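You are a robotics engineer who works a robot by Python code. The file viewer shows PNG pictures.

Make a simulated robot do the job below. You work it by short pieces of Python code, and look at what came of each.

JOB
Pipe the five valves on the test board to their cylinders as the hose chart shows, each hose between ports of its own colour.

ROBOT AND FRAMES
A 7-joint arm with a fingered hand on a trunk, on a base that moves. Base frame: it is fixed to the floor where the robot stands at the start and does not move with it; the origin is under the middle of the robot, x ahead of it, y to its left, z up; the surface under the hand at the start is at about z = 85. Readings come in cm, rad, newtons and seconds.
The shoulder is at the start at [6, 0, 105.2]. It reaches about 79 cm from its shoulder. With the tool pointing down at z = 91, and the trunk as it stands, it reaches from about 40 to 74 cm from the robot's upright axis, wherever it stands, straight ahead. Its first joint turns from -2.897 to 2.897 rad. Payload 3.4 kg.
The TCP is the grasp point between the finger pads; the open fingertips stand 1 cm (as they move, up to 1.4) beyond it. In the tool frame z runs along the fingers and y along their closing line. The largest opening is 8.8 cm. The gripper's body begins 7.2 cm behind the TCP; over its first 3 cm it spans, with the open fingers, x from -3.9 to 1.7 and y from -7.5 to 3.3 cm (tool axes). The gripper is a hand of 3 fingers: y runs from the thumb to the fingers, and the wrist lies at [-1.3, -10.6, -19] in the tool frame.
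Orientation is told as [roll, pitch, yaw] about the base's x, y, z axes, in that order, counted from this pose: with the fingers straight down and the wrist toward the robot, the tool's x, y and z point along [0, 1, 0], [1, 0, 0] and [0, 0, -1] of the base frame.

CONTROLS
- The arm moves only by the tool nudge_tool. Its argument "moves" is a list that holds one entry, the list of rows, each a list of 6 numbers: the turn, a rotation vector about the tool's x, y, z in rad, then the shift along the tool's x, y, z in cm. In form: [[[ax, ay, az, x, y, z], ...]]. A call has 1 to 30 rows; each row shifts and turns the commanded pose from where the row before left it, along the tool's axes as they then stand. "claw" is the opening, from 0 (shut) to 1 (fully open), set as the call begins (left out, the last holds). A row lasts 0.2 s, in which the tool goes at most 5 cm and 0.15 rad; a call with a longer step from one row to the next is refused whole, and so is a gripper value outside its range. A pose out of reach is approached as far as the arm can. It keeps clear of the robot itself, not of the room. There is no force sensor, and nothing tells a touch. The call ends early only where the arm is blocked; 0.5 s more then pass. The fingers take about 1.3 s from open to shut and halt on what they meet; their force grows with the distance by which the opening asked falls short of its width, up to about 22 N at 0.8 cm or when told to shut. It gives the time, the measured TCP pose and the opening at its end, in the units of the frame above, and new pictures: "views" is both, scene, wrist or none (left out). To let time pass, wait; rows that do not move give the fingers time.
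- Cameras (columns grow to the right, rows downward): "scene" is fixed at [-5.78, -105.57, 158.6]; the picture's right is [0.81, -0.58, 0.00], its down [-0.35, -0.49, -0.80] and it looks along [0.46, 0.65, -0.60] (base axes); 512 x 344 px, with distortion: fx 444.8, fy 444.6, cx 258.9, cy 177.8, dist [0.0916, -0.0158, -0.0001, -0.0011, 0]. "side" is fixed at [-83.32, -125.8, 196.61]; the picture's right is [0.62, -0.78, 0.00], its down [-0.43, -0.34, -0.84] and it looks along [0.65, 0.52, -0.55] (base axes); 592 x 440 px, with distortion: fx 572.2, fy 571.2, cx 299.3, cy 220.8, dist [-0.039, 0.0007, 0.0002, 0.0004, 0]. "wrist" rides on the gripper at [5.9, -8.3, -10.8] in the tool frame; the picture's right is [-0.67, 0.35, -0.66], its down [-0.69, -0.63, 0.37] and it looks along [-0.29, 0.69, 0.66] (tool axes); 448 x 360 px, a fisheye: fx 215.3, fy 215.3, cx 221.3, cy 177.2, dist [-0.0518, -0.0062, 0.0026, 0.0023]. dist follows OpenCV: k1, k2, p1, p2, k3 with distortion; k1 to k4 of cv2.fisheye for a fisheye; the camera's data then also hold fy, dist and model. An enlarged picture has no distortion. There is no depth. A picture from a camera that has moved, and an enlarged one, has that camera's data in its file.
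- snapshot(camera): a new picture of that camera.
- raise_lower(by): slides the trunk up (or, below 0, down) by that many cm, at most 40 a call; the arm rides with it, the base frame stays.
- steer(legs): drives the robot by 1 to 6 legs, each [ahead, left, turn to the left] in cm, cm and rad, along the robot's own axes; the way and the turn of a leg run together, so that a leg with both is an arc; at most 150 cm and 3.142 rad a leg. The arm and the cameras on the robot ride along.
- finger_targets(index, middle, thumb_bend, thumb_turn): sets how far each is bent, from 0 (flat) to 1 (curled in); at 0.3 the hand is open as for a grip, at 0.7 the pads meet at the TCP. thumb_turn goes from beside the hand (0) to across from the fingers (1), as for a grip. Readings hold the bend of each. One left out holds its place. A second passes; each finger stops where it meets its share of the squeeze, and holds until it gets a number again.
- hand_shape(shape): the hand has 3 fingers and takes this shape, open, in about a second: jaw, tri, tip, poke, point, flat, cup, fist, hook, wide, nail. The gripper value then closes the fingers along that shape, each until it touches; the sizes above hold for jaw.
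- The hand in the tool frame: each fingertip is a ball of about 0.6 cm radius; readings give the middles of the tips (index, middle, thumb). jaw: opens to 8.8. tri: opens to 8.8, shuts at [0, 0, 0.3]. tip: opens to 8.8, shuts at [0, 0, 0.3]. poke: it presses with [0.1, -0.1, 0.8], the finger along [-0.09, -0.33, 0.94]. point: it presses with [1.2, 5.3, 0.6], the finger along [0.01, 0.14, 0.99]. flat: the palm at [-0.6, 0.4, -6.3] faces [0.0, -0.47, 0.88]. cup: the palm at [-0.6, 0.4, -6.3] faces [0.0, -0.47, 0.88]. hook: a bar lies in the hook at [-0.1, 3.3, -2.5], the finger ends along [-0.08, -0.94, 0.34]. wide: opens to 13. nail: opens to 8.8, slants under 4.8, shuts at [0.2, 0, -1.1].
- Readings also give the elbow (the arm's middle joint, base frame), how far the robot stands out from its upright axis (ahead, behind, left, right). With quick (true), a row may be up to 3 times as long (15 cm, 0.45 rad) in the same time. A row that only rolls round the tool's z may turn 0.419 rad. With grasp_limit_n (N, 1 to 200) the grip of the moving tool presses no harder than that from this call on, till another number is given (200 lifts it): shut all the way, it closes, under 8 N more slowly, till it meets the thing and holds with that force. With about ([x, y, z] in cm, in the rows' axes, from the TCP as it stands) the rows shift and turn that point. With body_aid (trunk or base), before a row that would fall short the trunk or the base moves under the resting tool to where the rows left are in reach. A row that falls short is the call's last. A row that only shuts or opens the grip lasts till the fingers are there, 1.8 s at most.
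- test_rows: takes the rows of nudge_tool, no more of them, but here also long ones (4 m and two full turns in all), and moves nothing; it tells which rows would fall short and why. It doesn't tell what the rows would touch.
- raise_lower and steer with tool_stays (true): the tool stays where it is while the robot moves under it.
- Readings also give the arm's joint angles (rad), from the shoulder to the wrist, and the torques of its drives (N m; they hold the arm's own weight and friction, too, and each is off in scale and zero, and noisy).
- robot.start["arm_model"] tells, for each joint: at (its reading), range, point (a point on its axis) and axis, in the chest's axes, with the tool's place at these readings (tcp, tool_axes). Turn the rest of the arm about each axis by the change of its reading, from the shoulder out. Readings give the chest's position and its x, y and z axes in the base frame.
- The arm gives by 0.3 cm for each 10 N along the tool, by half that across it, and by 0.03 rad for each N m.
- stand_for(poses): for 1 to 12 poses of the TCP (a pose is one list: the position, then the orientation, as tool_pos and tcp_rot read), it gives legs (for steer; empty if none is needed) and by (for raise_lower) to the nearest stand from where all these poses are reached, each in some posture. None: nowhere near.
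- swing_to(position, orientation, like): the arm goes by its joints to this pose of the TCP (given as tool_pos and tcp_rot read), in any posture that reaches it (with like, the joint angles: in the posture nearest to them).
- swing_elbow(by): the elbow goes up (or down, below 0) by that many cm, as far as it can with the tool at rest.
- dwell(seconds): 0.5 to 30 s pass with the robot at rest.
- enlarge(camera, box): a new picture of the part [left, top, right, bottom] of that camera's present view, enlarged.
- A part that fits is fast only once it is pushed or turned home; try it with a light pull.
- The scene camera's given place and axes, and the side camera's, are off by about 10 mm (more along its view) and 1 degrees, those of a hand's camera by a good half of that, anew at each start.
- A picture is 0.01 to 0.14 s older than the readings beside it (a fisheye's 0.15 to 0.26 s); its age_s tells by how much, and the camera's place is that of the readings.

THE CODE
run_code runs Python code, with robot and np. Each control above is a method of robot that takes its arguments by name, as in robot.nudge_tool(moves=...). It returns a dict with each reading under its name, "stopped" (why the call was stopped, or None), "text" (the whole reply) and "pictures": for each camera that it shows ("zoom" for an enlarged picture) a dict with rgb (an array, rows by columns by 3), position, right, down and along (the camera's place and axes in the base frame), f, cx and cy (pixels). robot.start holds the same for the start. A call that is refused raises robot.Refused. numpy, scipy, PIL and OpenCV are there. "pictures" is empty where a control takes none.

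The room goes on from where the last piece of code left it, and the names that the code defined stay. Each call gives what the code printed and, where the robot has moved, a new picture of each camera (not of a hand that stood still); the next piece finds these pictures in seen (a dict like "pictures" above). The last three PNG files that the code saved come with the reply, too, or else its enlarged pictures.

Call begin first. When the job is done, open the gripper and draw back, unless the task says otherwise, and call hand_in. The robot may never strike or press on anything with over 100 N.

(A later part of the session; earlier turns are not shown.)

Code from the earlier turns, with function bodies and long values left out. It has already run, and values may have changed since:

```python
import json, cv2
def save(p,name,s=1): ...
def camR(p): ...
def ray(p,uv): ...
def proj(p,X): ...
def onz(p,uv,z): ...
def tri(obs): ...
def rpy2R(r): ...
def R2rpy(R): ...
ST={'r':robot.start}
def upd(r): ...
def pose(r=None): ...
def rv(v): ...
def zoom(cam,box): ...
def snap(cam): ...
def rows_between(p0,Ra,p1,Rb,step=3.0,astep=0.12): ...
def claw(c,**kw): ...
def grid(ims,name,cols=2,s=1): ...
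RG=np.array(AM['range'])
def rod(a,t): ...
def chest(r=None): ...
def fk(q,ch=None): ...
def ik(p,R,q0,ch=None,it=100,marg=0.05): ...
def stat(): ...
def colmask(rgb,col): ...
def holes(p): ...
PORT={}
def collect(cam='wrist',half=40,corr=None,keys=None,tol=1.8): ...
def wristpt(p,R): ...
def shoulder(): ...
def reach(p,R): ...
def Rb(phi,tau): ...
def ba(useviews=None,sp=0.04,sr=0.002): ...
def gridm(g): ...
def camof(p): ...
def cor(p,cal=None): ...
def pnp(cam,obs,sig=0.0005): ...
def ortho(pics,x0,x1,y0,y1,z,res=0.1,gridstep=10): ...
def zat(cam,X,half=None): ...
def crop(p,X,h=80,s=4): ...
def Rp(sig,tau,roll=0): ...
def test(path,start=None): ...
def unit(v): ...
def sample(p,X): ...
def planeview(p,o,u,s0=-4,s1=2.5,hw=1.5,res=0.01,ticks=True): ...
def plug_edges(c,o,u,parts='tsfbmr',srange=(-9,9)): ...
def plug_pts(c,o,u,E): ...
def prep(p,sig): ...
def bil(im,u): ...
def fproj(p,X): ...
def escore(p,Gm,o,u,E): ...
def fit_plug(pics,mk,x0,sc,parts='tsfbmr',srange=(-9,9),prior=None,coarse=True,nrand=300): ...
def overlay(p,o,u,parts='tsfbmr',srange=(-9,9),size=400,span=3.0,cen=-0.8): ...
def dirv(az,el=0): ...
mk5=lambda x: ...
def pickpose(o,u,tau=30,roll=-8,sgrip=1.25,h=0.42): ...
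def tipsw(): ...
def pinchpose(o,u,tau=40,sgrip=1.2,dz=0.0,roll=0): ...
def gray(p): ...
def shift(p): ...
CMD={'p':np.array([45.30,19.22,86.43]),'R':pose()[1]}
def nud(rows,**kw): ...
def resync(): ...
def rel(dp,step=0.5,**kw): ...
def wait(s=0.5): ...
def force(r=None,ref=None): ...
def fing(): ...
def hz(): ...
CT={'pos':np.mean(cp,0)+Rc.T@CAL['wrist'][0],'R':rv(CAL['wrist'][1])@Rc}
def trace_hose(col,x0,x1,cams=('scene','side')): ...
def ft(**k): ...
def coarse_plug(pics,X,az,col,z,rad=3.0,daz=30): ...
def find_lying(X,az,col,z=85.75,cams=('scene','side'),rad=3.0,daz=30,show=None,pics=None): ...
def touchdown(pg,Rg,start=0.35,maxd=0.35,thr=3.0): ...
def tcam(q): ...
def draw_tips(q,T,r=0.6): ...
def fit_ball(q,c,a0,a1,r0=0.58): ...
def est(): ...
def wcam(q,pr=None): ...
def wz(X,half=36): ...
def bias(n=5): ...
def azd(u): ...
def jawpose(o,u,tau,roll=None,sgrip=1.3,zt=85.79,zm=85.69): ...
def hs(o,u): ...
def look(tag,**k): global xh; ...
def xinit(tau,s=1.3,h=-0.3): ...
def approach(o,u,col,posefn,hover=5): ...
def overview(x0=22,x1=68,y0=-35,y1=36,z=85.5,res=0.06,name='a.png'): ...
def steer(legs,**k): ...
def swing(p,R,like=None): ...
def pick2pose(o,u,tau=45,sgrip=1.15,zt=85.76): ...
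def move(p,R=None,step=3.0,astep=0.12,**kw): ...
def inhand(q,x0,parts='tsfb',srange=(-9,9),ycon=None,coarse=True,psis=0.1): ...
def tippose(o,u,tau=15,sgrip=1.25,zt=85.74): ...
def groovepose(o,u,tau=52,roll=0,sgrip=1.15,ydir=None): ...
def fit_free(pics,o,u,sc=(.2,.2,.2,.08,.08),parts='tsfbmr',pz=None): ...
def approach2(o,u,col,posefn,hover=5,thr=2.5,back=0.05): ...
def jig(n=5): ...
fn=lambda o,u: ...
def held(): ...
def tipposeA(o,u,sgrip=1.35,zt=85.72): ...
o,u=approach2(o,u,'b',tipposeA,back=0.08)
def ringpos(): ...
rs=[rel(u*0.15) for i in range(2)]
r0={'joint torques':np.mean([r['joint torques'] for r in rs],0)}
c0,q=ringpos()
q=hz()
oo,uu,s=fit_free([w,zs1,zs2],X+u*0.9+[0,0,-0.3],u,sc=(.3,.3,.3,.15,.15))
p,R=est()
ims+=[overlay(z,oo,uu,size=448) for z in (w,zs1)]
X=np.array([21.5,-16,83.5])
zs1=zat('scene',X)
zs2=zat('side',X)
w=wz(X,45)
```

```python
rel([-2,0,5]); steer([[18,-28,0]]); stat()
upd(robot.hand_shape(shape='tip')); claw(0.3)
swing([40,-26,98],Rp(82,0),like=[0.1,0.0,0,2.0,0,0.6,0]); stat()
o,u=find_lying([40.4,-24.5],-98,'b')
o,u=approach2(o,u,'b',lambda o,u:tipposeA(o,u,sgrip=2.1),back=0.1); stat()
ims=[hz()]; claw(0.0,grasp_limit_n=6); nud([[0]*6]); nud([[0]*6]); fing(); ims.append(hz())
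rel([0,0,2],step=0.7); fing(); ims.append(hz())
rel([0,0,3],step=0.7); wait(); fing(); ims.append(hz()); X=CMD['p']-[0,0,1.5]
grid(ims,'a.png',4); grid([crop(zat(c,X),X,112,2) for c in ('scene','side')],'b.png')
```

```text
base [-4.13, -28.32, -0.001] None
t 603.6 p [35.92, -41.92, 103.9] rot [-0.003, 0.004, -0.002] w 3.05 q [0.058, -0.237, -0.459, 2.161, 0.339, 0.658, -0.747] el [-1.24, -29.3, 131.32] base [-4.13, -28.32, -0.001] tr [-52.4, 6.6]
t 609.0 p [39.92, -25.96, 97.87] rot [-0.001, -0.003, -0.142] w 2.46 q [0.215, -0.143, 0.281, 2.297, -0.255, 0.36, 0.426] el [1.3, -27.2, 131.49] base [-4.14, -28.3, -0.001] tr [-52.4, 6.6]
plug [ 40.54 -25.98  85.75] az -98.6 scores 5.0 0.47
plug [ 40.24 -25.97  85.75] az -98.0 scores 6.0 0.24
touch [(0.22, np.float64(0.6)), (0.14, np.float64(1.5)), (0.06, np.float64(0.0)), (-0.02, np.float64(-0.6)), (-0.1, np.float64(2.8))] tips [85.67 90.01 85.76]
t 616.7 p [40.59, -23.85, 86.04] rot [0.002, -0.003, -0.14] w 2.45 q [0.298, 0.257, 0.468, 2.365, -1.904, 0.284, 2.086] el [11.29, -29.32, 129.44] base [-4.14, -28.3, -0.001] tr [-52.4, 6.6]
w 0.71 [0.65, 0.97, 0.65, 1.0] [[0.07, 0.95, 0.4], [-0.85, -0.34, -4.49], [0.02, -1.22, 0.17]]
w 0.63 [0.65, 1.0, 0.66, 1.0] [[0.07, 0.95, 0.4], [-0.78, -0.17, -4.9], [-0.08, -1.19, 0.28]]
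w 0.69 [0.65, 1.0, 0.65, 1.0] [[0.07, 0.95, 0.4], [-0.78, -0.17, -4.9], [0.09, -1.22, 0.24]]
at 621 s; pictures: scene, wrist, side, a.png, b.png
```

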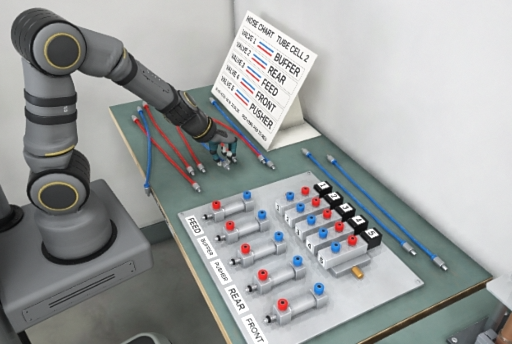

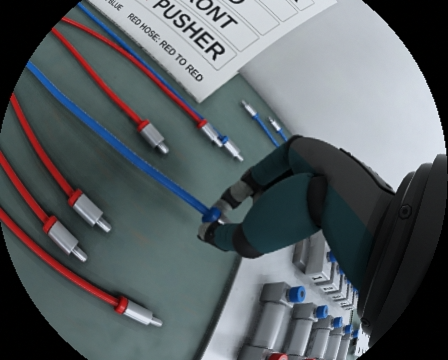

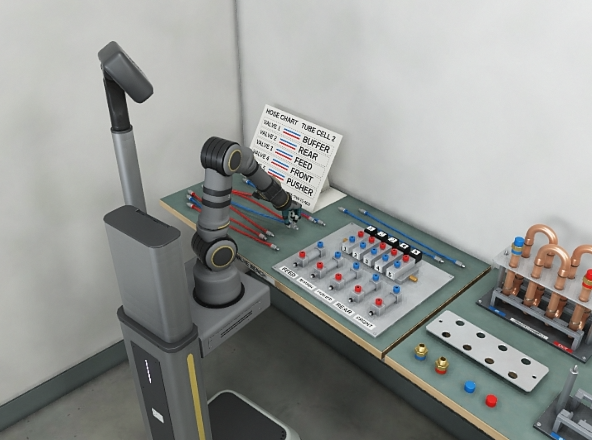

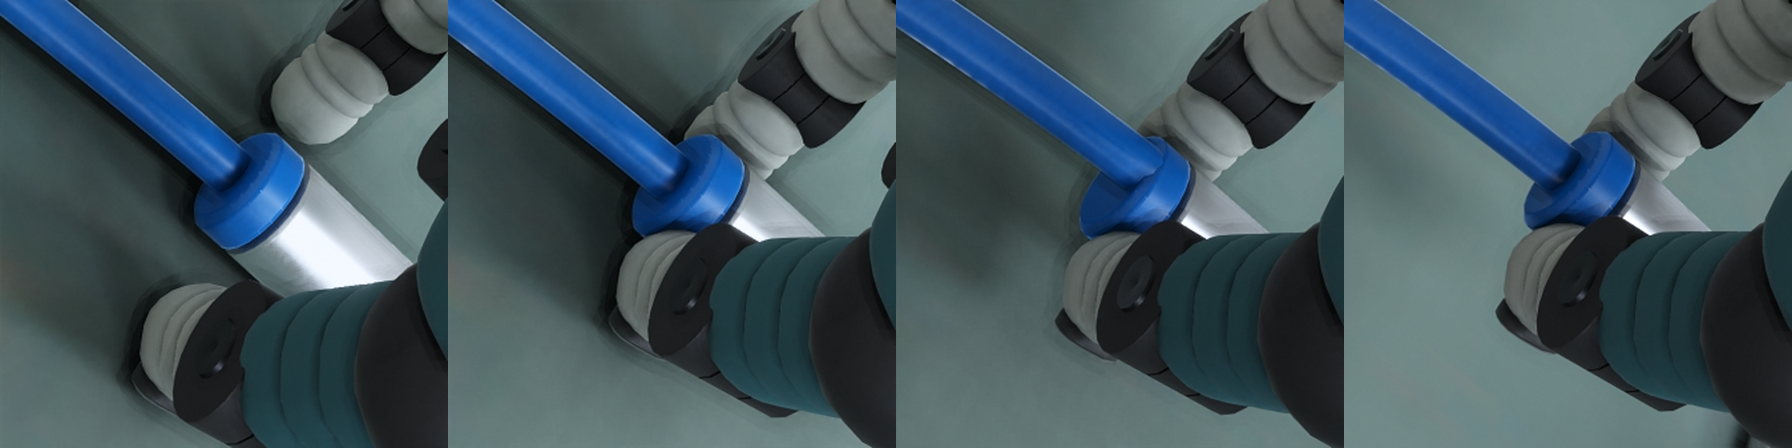

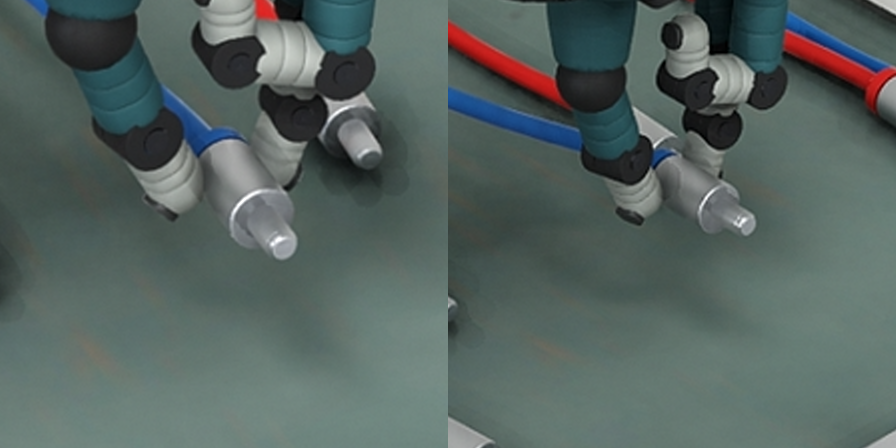

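```python
R1=rv([0,0,np.radians(45)])@CMD['R']; move([43,-25,88],R1); move([43,-25,86.15],R1,step=0.6); claw(0.33); rel([0,0,8],step=2); wait(); stat()
o,u=find_lying([43.6,-25.8],-53,'b')
def ikall(p,R,ch=None,n=60,seed=0):
    rng=np.random.default_rng(seed); out=[]
    for i in range(n):
        q0=RG[:,0]+(RG[:,1]-RG[:,0])*rng.random(7); q0[1]=rng.uniform(-0.3,1.2); q0[2]=rng.uniform(-1.5,1.5)
        q,e=ik(p,R,q0,ch,60)
        if e<2e-3:
            pts=fk(q,ch)[2]; out.append((min((q-RG[:,0]).min(),(RG[:,1]-q).min()),pts[3][2],q))
    return sorted([o for o in out if o[1]>112],key=lambda o:-o[0])
for sg in (-53,-98):
    pg,Rg=tippose(o,dirv(np.radians(sg)),48,1.5); print(sg,[(round(a,2),round(b),c) for a,b,c in ikall(pg,Rg)[:3]])
pg,Rg=tippose(o,u,48,1.5)
for k in ('vb1','vr1','vr5'):
    print(k,[(round(a,2),round(b),c) for a,b,c in ikall(PORT[k]+[0,0,2],Rb(-8,48))[:2]])
print(test([(pg+[0,0,6],Rg),(pg,Rg),(pg+[0,0,8],Rg),(np.array([46,-36,97]),Rb(-8,48)),(PORT['vb1']+[0,0,1.5],Rb(-8,48))]))
```

```text
t 627.9 p [43.06, -25.07, 94.07] rot [-0.002, -0.005, 0.65] w 2.86 q [1.372, 0.805, 1.51, 2.098, -0.784, 0.529, -0.168] el [9.03, -45.69, 123.42] base [-4.14, -28.3, -0.001] tr [-52.4, 6.6]
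plug [ 43.7  -27.36  85.75] az -75.9 scores 5.4 0.44
-53 [(np.float64(0.49), 119, array([-0.38,  0.89,  0.11,  1.55,  2.3 , -1.52,  0.55])), (np.float64(0.47), 119, array([-0.35,  0.89,  0.15,  1.55,  2.28, -1.53,  0.57])), (np.float64(0.47), 119, array([-0.35,  0.89,  0.15,  1.55,  2.28, -1.53,  0.57]))]
-98 []
vb1 [(np.float64(0.73), 127, array([ 0.74,  0.47,  0.06,  1.83, -2.01, -1.03,  0.04])), (np.float64(0.73), 127, array([ 0.64,  0.47, -0.05,  1.83, -1.96, -1.06,  0.02]))]
vr1 [(np.float64(0.89), 125, array([ 0.6 ,  0.58, -0.05,  1.65, -1.98, -1.06,  0.12])), (np.float64(0.88), 114, array([ 1.52,  1.18,  1.36,  1.65, -0.34,  0.72, -2.12]))]
vr5 [(np.float64(0.55), 115, array([ 0.91,  1.06, -0.06,  0.82, -2.15, -1.46,  0.29])), (np.float64(0.52), 115, array([ 0.87,  1.07, -0.15,  0.82, -2.08, -1.48,  0.28]))]
every row is in reach
fingertips at the last pose, as now bent (base frame): [[46.4, -42.6, 93.2], [43.8, -44.5, 96.9], [45.8, -46.6, 93.2]]
at 628 s; pictures: scene, wrist, side, 977_zoom.png, 978_zoom.png
```

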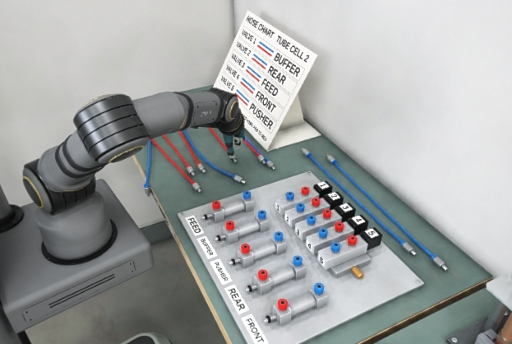

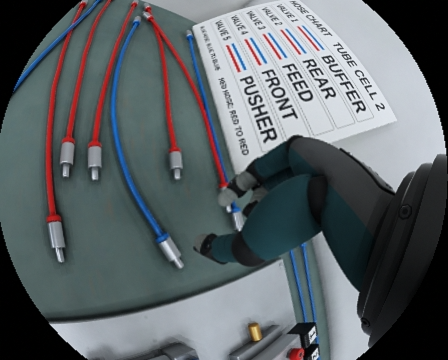

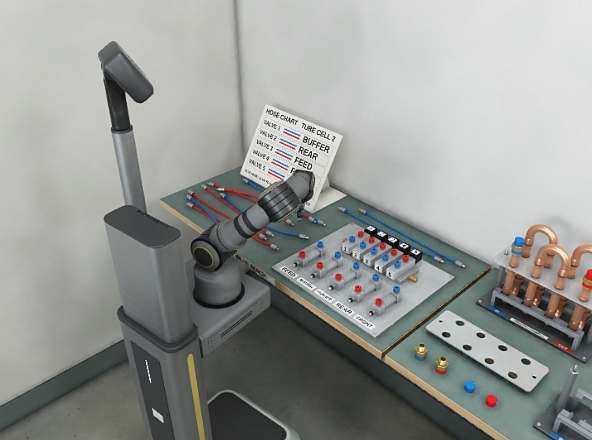

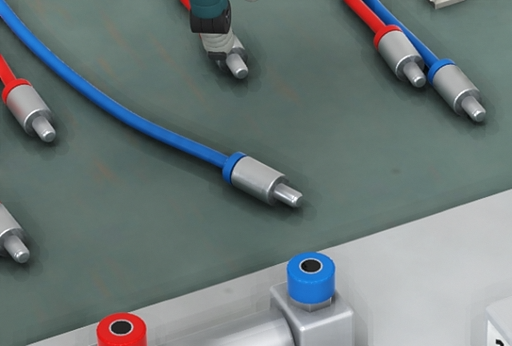

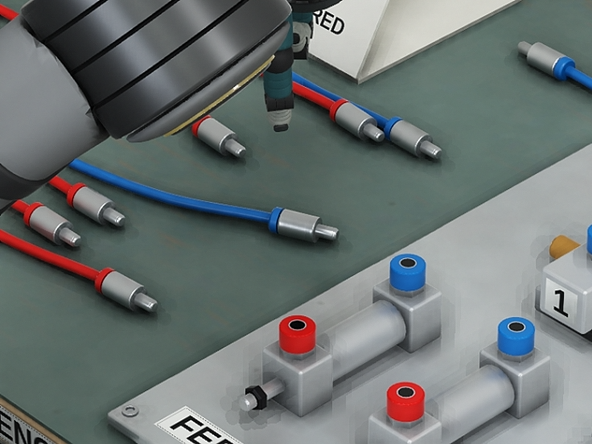

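```python
rel([0,0,4]); steer([[-14,0,0]])
Rv=Rb(10,25); X=np.array([22.5,-14.2,84.5]); pv=np.array([21,-7,90.5])
print(pv+Rv@CT['pos'],wristpt(pv,Rv))
swing([20,-10,100],Rb(10,50),like=[0.0,0.0,0,2.2,0,0.6,-1.5]); stat()
print(test([(pv,Rv)]))
move(pv,Rv); wait(); stat()
w=wz(X,45); C1=crop(zat('scene',X),X,112,2); grid([w,C1,snap('wrist')],'a.png',3)
```

```text
base [-18.04, -28.15, -0.001] None
[ 10.34 -17.24  89.73] [  6.42 -20.33  99.71]
t 635.5 p [19.99, -9.92, 99.98] rot [-0.7, 0.001, 1.749] w 2.86 q [-1.098, -0.374, -0.782, 2.47, 0.969, 0.41, -2.541] el [-13.3, -35.44, 130.17] base [-18.03, -28.15, -0.001] tr [-52.5, 6.5]
would fall short: row 1 (row 1: joint 4, 7 at its end (1 is at the shoulder); short by 7.3 cm and 0.332 rad; the last pose is in reach with the trunk moved by -20.0 cm; with body_aid the robot looks for a place from which the rows are in reach)
fingertips at the last pose, as now bent (base frame): [[20.9, -5.1, 90.4], [17.8, -7.9, 92.9], [21.6, -9.1, 90.4]]
OFF/STOPPED: None [-0.49 -2.16  6.89] [-0.06  0.32  0.  ] ['out of reach, approached as far as the arm can: row 2 (row 2: joint 4, 7 at its end (1 is at the shoulder); short by 2.3 cm and 0.105 rad)']
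t 636.8 p [20.53, -9.16, 97.43] rot [-0.812, 0.005, 1.748] w 2.86 q [-1.616, -0.632, -1.225, 2.559, 1.213, 0.038, -3.03] el [-8.51, -42.43, 126.64] base [-18.03, -28.14, -0.001] tr [-52.5, 6.5]
at 637 s; pictures: scene, wrist, side, a.png
```

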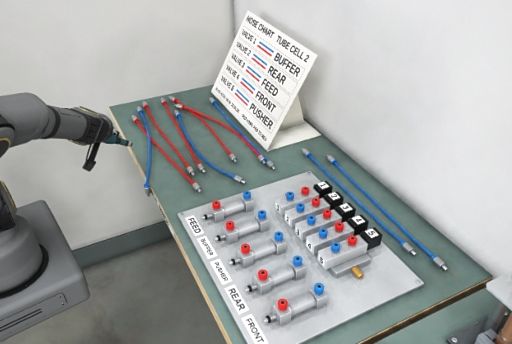

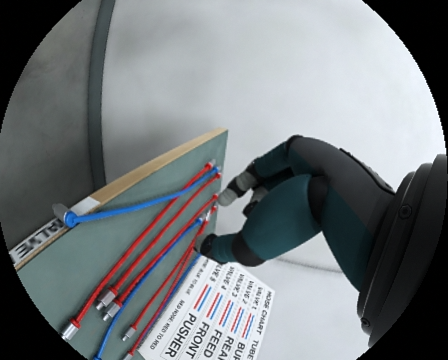

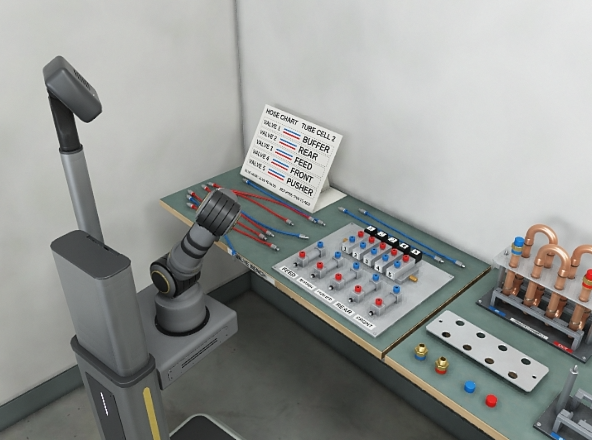

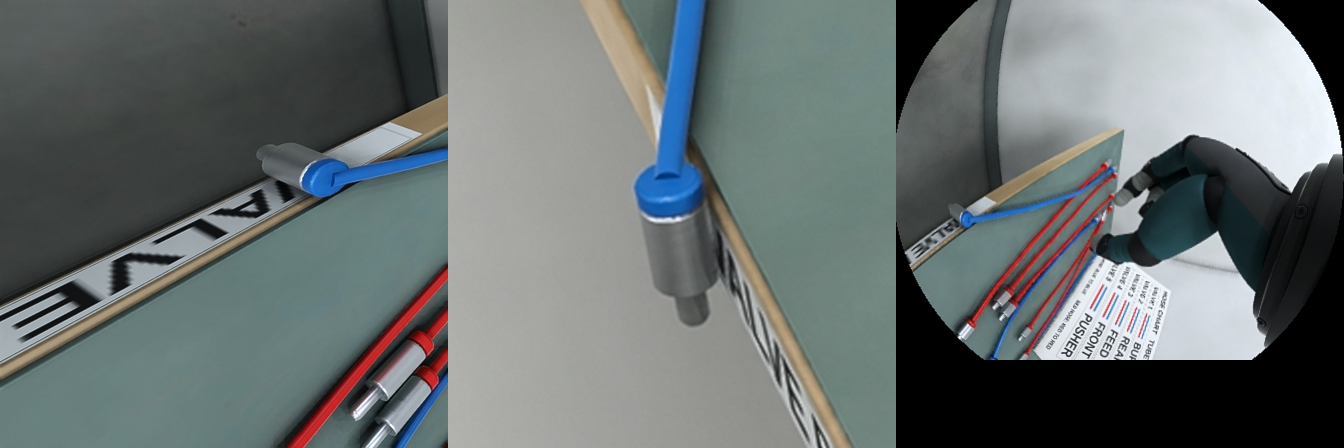

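```python
def ok(path):
    t=test(path); 
    if not t.startswith('every row'): print('NOT OK:',t); return False
    return True
swing([22,-22,104],rpy2R([0,0,0]),like=[0,0,0,2.2,0,0.6,0]); steer([[14,10,0]]); stat()
o,u=find_lying(o-1.2*u,azd(u),'b')
pg,Rg=tippose(o,u,48,1.5); S_=ikall(pg+[0,0,8],Rg); print([(round(a,2),round(b),c) for a,b,c in S_[:4]])
print(wristpt(pg,Rg),pg+Rg@CT['pos'])
```

```text
base [-3.76, -17.87, -0.002] None
t 642.0 p [36.25, -11.86, 103.88] rot [-0.001, -0.001, 0.0] w 2.86 q [-0.136, -0.37, 0.051, 2.3, -0.169, 0.583, 0.298] el [-4.32, -18.6, 130.65] base [-3.76, -17.87, -0.002] tr [-52.5, 6.5]
plug [ 43.69 -27.37  85.75] az -75.4 scores 5.5 0.44
[(np.float64(0.29), 120, array([-0.35,  0.83, -0.22,  1.37,  2.58, -1.67,  0.33])), (np.float64(0.27), 121, array([-0.18,  0.81,  0.02,  1.37,  2.44, -1.73,  0.41])), (np.float64(0.27), 121, array([-0.17,  0.81,  0.04,  1.37,  2.43, -1.74,  0.42])), (np.float64(0.26), 121, array([-0.15,  0.81,  0.06,  1.37,  2.42, -1.75,  0.43]))]
[49.7  -8.54 97.66] [ 50.16 -19.68  97.51]
at 642 s; pictures: scene, wrist, side, 993_zoom.png, 994_zoom.png
```

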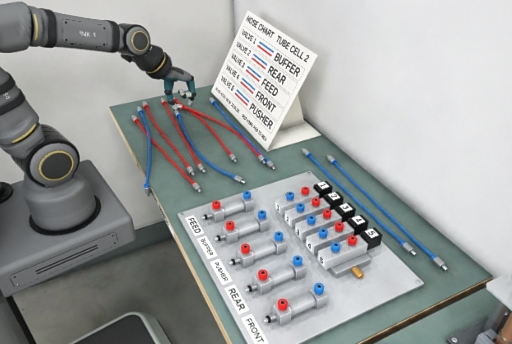

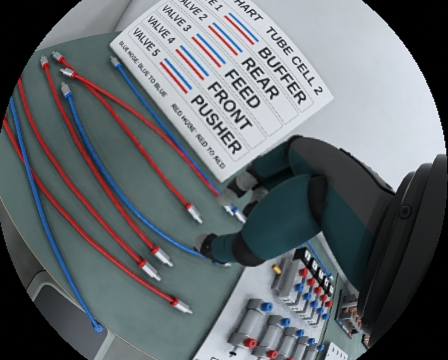

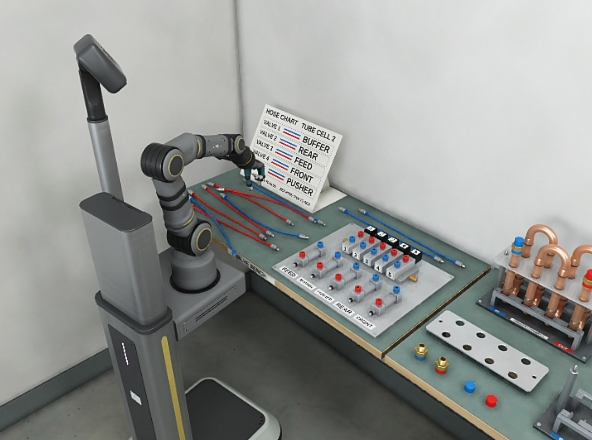

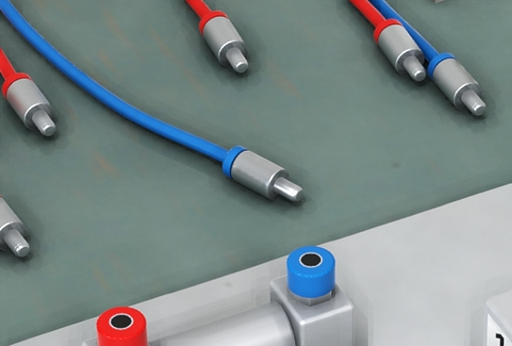

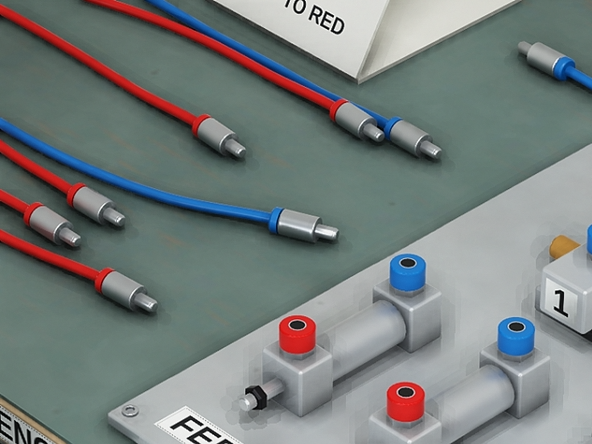

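```python
claw(0.28)
swing([36,-28,102],Rg,like=[-0.2,0.5,-0.1,1.8,2.4,-1.7,0.4]); stat()
if ok([(pg+[0,0,6],Rg),(pg,Rg)]):
    o,u=approach2(o,u,'b',lambda o,u:tippose(o,u,48,sgrip=1.5,zt=85.72),back=0.1); stat()
    ims=[]; xh=xinit(48,1.7,-0.2); look('open',ycon=0)
    claw(0.0,grasp_limit_n=10); nud([[0]*6]); look('shut')
    rel([0,0,2],step=0.7); look('lift')
    grid(ims,'a.png',3); X=CMD['p']; grid([zat(c,X) for c in ('scene','side')],'b.png')
```

```text
t 646.1 p [36.02, -28.05, 102.03] rot [0.842, -0.001, -2.889] w 2.68 q [-0.229, 0.403, -0.065, 1.749, 2.447, -1.731, 0.365] el [14.8, -15.21, 127.89] base [-3.77, -17.88, -0.002] tr [-52.5, 6.5]
plug [ 43.55 -27.24  85.75] az -74.5 scores 4.0 0.40
touch [(0.22, np.float64(-0.5)), (0.14, np.float64(0.3)), (0.06, np.float64(-0.6)), (-0.02, np.float64(0.4)), (-0.1, np.float64(0.1)), (-0.18, np.float64(2.8))] tips [85.75 87.95 85.83]
t 655.9 p [43.05, -25.61, 85.95] rot [0.844, 0.0, -2.877] w 2.53 q [-0.237, 0.984, -0.054, 1.354, 2.489, -1.59, 0.489] el [24.93, -12.49, 116.75] base [-3.77, -17.88, -0.002] tr [-52.5, 6.5]
open t 655.9 o [ 1.07 -0.06  1.45] h,s [-0.14  1.79] tau,psi [49.06  0.65] sc 0.47 w 2.53 [[0.0, 1.79, 0.31], [-0.7, -0.33, -4.0], [0.01, -1.9, 0.37]]
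shut t 657.5 o [ 1.05 -0.01  1.43] h,s [-0.17  1.76] tau,psi [48.29  0.46] sc 0.42 w 1.24 [[0.13, 1.11, 0.27], [-0.7, -0.26, -4.45], [0.06, -1.19, 0.22]]
lift t 658.6 o [ 1.11 -0.03  1.35] h,s [-0.16  1.74] tau,psi [45.28 -0.12] sc 0.42 w 1.25 [[0.13, 1.11, 0.27], [-0.69, -0.24, -4.55], [0.06, -1.19, 0.22]]
at 659 s; pictures: scene, wrist, side, a.png, b.png
```

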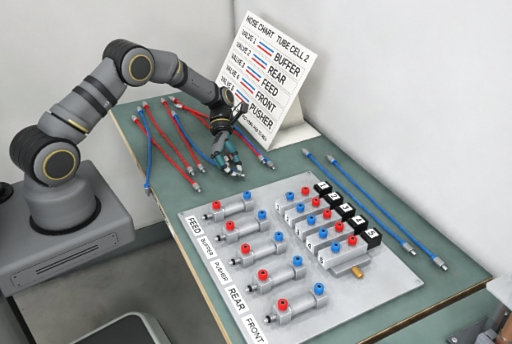

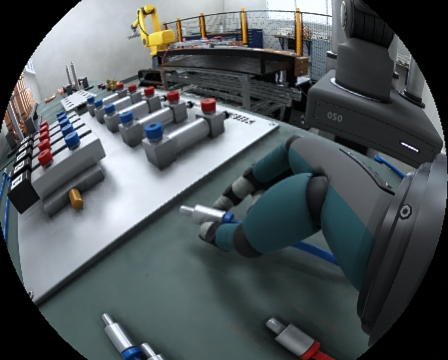

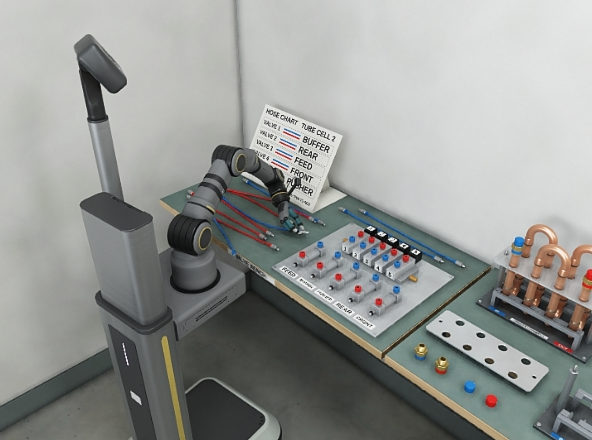

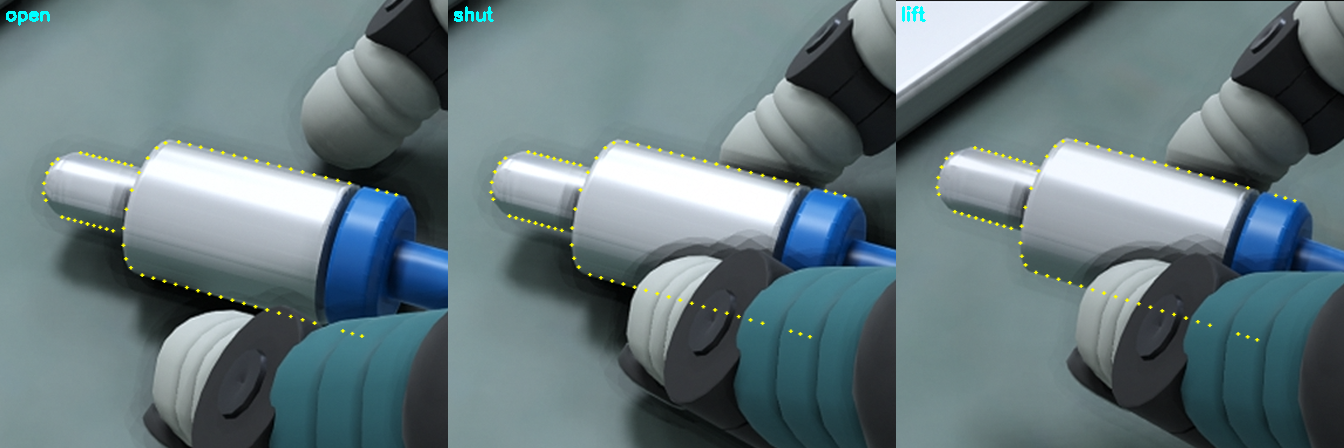

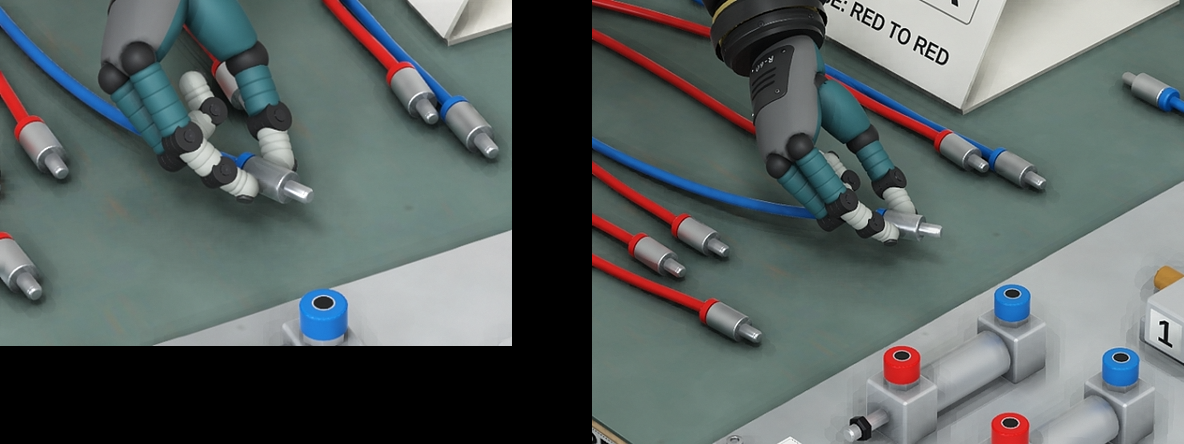

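```python
ims=[]; B=[]
Ra=CMD['R'].copy(); uw=dirv(np.radians(-74.5)); p1=np.array([42.5,-25,91.5])
Rr=lambda a: rv(uw*np.radians(a))@Ra
print((Rr(80)@[0,-1,0]),(Rr(-80)@[0,-1,0]))
sg=1 if (Rr(80)@[0,-1,0])[2]>0 else -1
if ok([(p1,Rr(sg*45)),(p1,Rr(sg*90))]):
    move(CMD['p']+[0,0,1.5],Ra,step=0.7); move(p1-[0,0,1],Rr(sg*45),astep=0.08); look('roll45')
    if held():
        move(p1,Rr(sg*90),astep=0.08); oo,uu=look('roll90'); print(CMD['R']@uu); B.append(zoom('side',[190,140,350,260])); B.append(zoom('scene',[120,70,300,210]))
stat(); grid(ims,'a.png',3); grid(B,'b.png')
```

```text
[0.17 0.05 0.98] [ 0.17  0.05 -0.98]
roll45 t 662.2 o [1.12 0.03 1.52] h,s [-0.4   1.85] tau,psi [41.39 -3.06] sc 0.23 w 1.18 [[0.13, 1.11, 0.27], [-0.72, -0.15, -4.72], [0.06, -1.19, 0.22]]
roll90 t 664.6 o [ 1.19 -0.12  1.31] h,s [-0.15  1.77] tau,psi [42.96 -2.37] sc 0.38 w 1.18 [[0.13, 1.11, 0.27], [-0.72, -0.15, -4.72], [0.06, -1.19, 0.22]]
[ 0.18 -0.98  0.04]
t 664.6 p [42.34, -25.1, 91.52] rot [3.059, 1.567, -0.649] w 1.18 q [-0.471, 0.286, -0.305, 2.47, 1.031, -0.606, 2.773] el [11.84, -14.41, 129.2] base [-3.77, -17.88, -0.002] tr [-52.5, 6.5]
at 665 s; pictures: scene, wrist, side, a.png, b.png
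```

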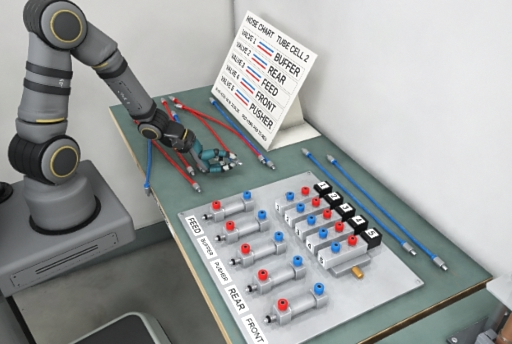

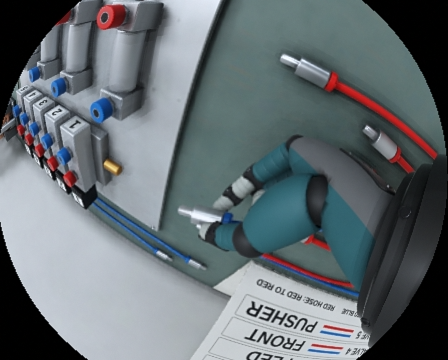

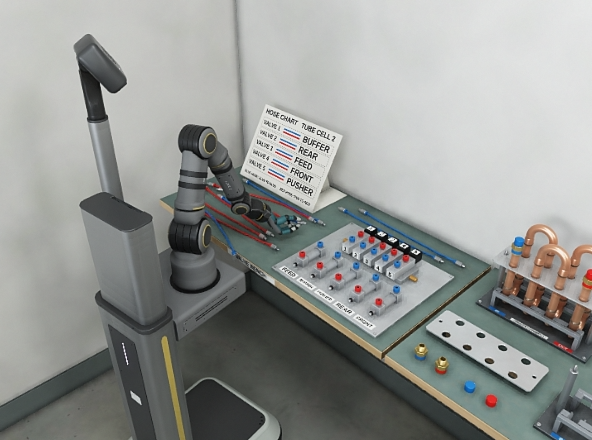

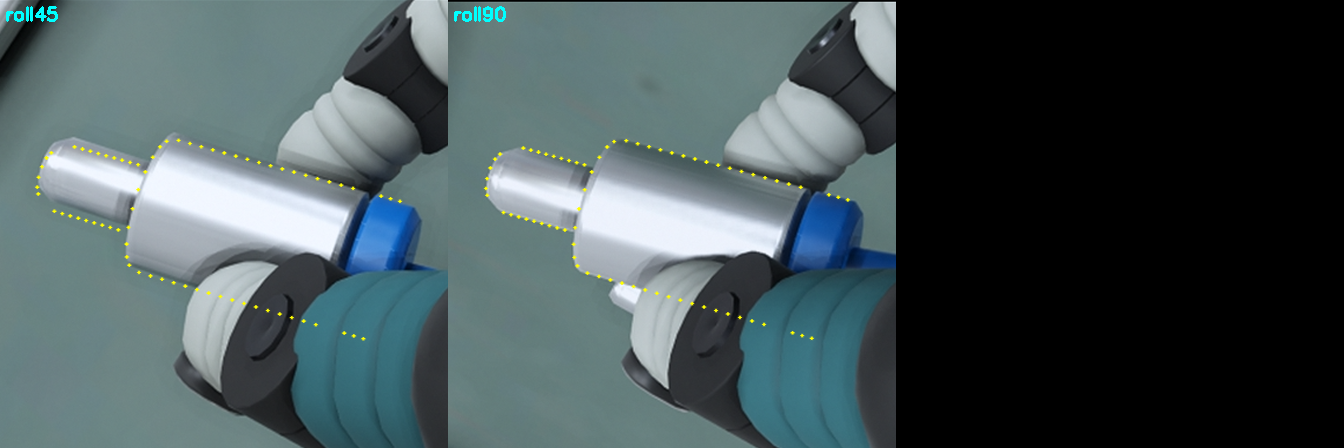

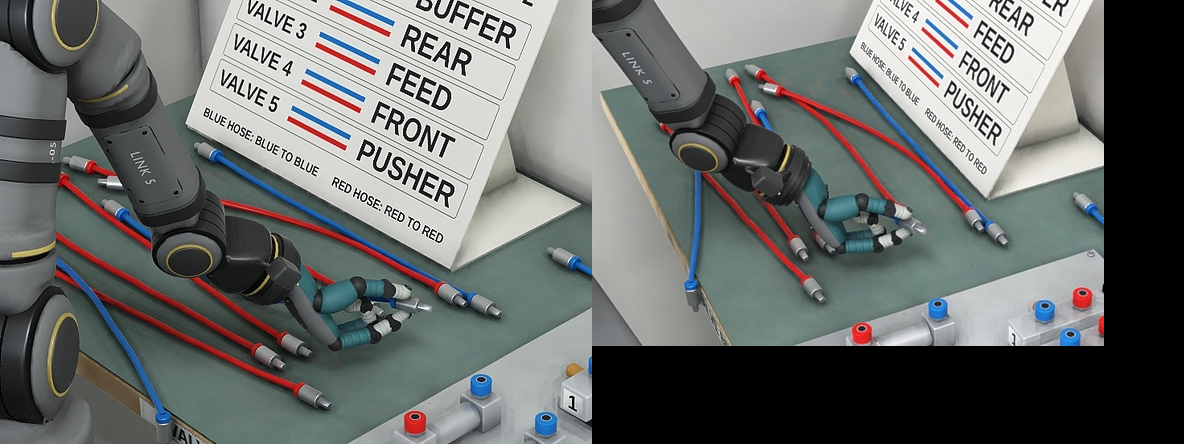

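```python
ims=[]; B=[]
R90=CMD['R'].copy(); uw=unit((R90@uu)*[1,1,0]); ax=np.cross(uw,[0,0,-1.]); p1=CMD['p'].copy()
path=[(p1-uw*a/15+[0,0,a/30],rv(ax*np.radians(a))@R90) for a in (22,45,68,90)]
if ok(path):
    for k,(p,R) in enumerate(path):
        move(p,R,astep=0.08); wait(); oo,uu=look('pitch%d'%k); print('   world',CMD['R']@uu); B.append(zoom('scene',[140,70,300,200]))
        if not held() or abs(xh[4])>0.17: break
stat(); grid(ims,'a.png',4); grid(B,'b.png',2)
```

```text
pitch0 t 666.8 o [ 1.17 -0.11  1.38] h,s [-0.2  1.8] tau,psi [43.52 -3.51] sc 0.42 w 1.18 [[0.13, 1.11, 0.27], [-0.72, -0.15, -4.72], [0.06, -1.19, 0.22]]
   world [ 0.18 -0.93 -0.32]
pitch1 t 670.9 o [ 1.19 -0.09  1.46] h,s [-0.26  1.86] tau,psi [43.05 -4.33] sc 0.32 w 1.08 [[0.13, 1.11, 0.27], [-0.72, -0.15, -4.72], [0.07, -1.18, 0.38]]
   world [ 0.14 -0.75 -0.65]
pitch2 t 673.2 o [ 1.34 -0.11  1.28] h,s [-0.14  1.85] tau,psi [39.13 -3.25] sc 0.34 w 1.18 [[0.13, 1.11, 0.27], [-0.72, -0.15, -4.72], [0.23, -1.08, 0.28]]
   world [ 0.01 -0.43 -0.9 ]
pitch3 t 676.0 o [ 1.22 -0.1   1.27] h,s [-0.08  1.76] tau,psi [43.72  0.05] sc 0.36 w 1.1 [[0.13, 1.11, 0.27], [-0.72, -0.15, -4.72], [0.11, -1.22, 0.25]]
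   world [ 0.01  0.   -1.  ]
t 676.0 p [41.37, -19.23, 94.47] rot [-0.821, 0.006, 1.751] w 1.1 q [1.712, 1.363, 1.609, 2.215, 2.443, -0.66, 1.227] el [1.66, -43.76, 110.64] base [-3.77, -17.88, -0.002] tr [-52.5, 6.5]
at 676 s; pictures: scene, wrist, side, a.png, b.png
```

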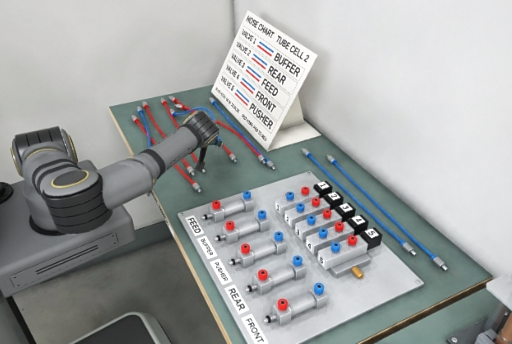

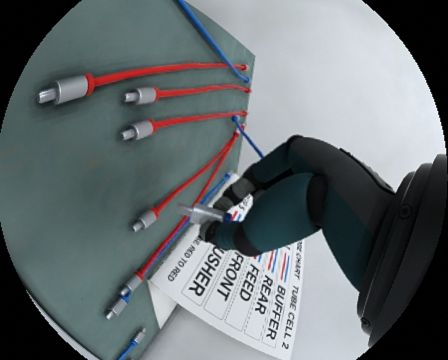

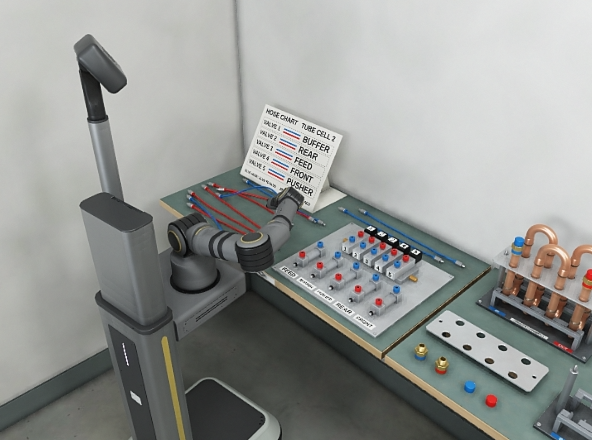

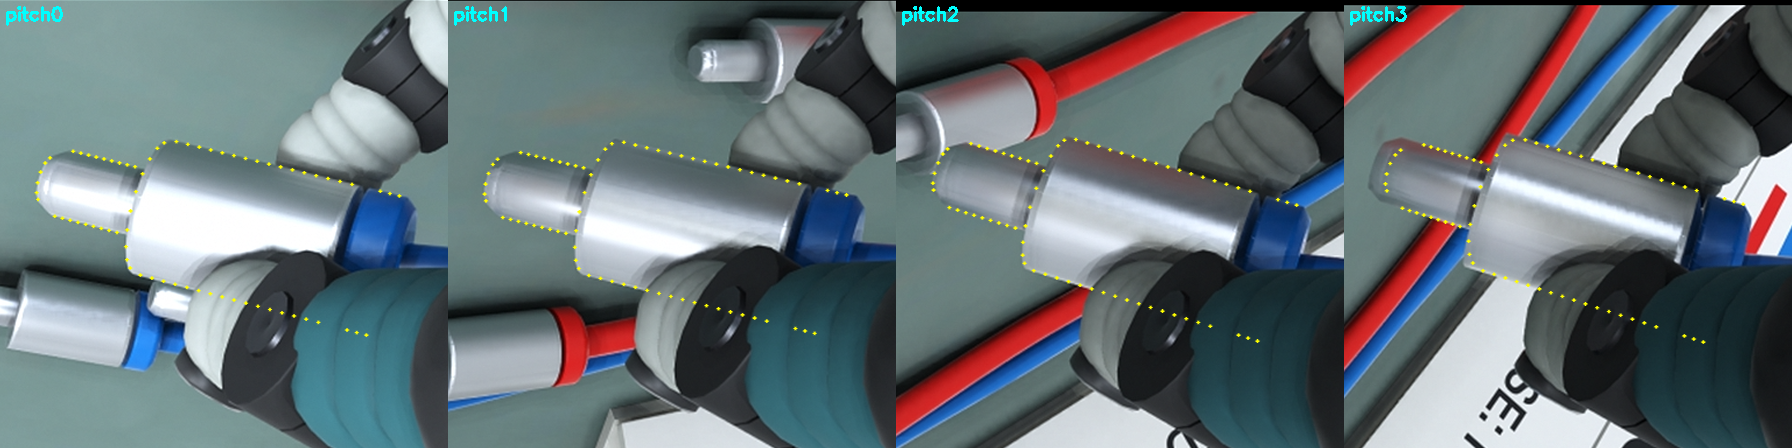

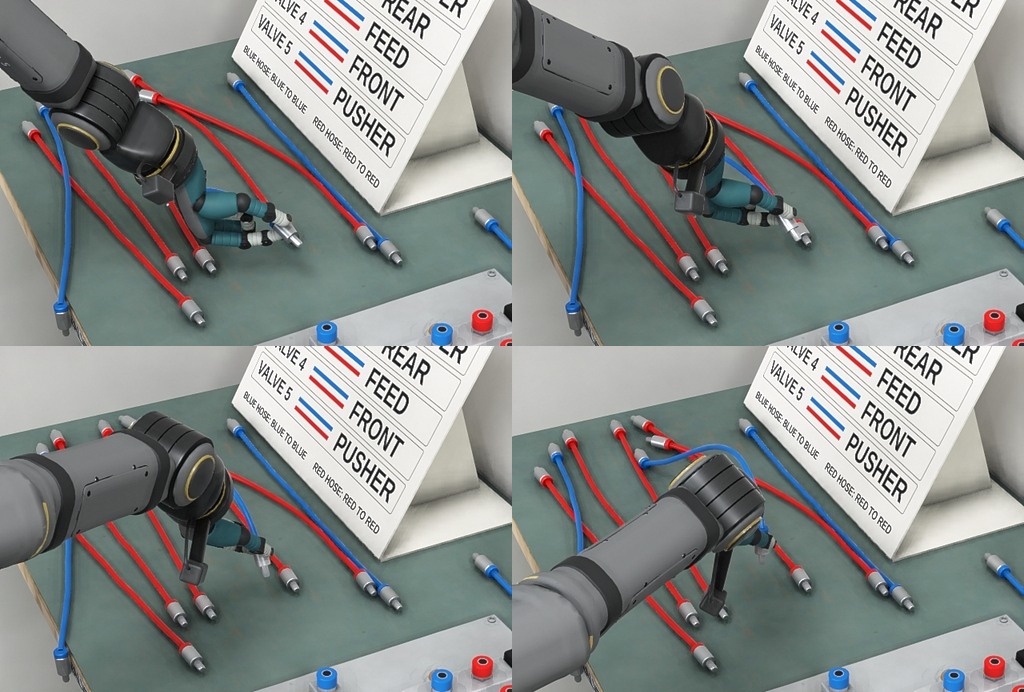

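```python
ims=[]
pt=PORT['vb1']+[0,0,4.7]; Rt=Rb(0,43)
path=[(CMD['p']+[0,-5,2],Rt),(pt+[0,0,0.5],Rt)]
if ok(path):
    for p,R in path: move(p,R,step=1.5,astep=0.08)
    wait(); oo,uu=look('hover'); stat()
    w=wz(PORT['vb1']+[0,0,1.5],50); print([(c,uv,onz(w,uv,91.82)) for c,uv,e in holes(w)])
    grid(ims+[w],'a.png')
```

```text
hover t 681.4 o [ 0.83 -0.09  0.91] h,s [-0.55  1.1 ] tau,psi [21.21  0.28] sc 0.21 w 0.0 [[0.27, 0.16, 0.28], [-0.7, -0.24, -3.98], [0.0, -0.58, 0.43]]
t 681.4 p [45.96, -44.62, 97.1] rot [-0.819, 0.0, 1.573] w 0.0 q [1.618, 1.51, 1.684, 1.356, 2.496, -1.225, 0.915] el [4.22, -44.2, 107.46] base [-3.77, -17.88, -0.002] tr [-52.5, 6.5]
[('r', array([197.4 , 330.85]), array([ 50.08, -45.26,  91.82])), ('b', array([174.51, 183.49]), array([ 45.96, -44.66,  91.82]))]
at 682 s; pictures: scene, wrist, side, a.png
```

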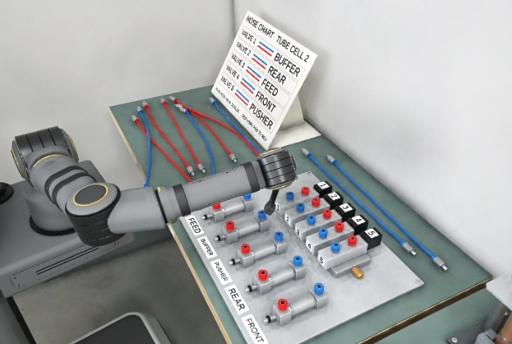

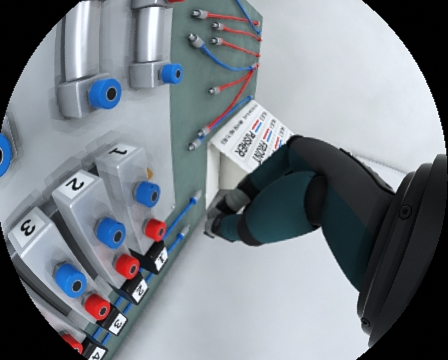

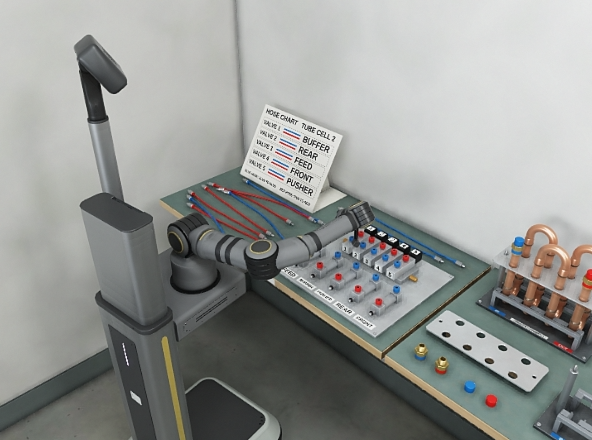

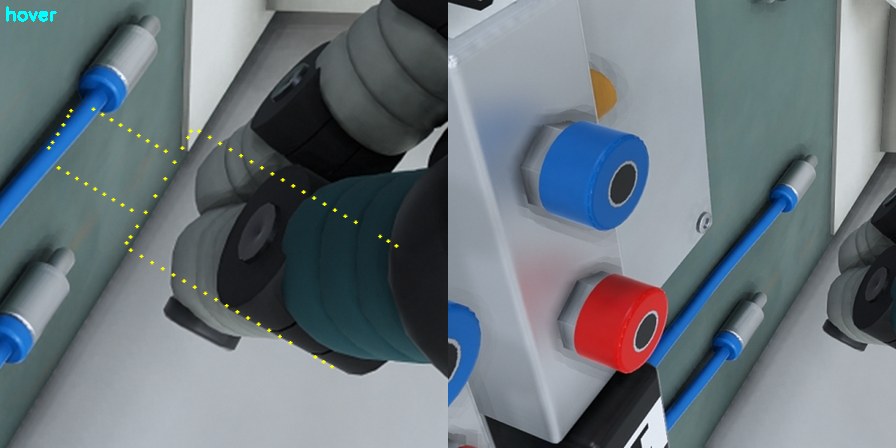

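```python
im=B[-1]['rgb'][70:190,90:270]; im2=B[-2]['rgb'][50:170,70:250]
swing([30,-30,106],rpy2R([0,0,0]),like=[0.3,0,0,2.2,0,0.6,-0.3]); claw(0.3); stat()
grid([cv2.resize(i,None,fx=3.5,fy=3.5,interpolation=cv2.INTER_CUBIC) for i in (im2,im)],'b.png'); overview(x0=19)
```

```text
t 687.3 p [29.96, -29.91, 105.97] rot [-0.001, -0.002, -0.002] w 2.53 q [0.368, -0.49, -0.213, 2.316, 0.344, 0.782, -0.764] el [-6.75, -15.64, 129.72] base [-3.77, -17.88, -0.002] tr [-52.5, 6.5]
at 687 s; pictures: scene, wrist, side, b.png, a.png
```

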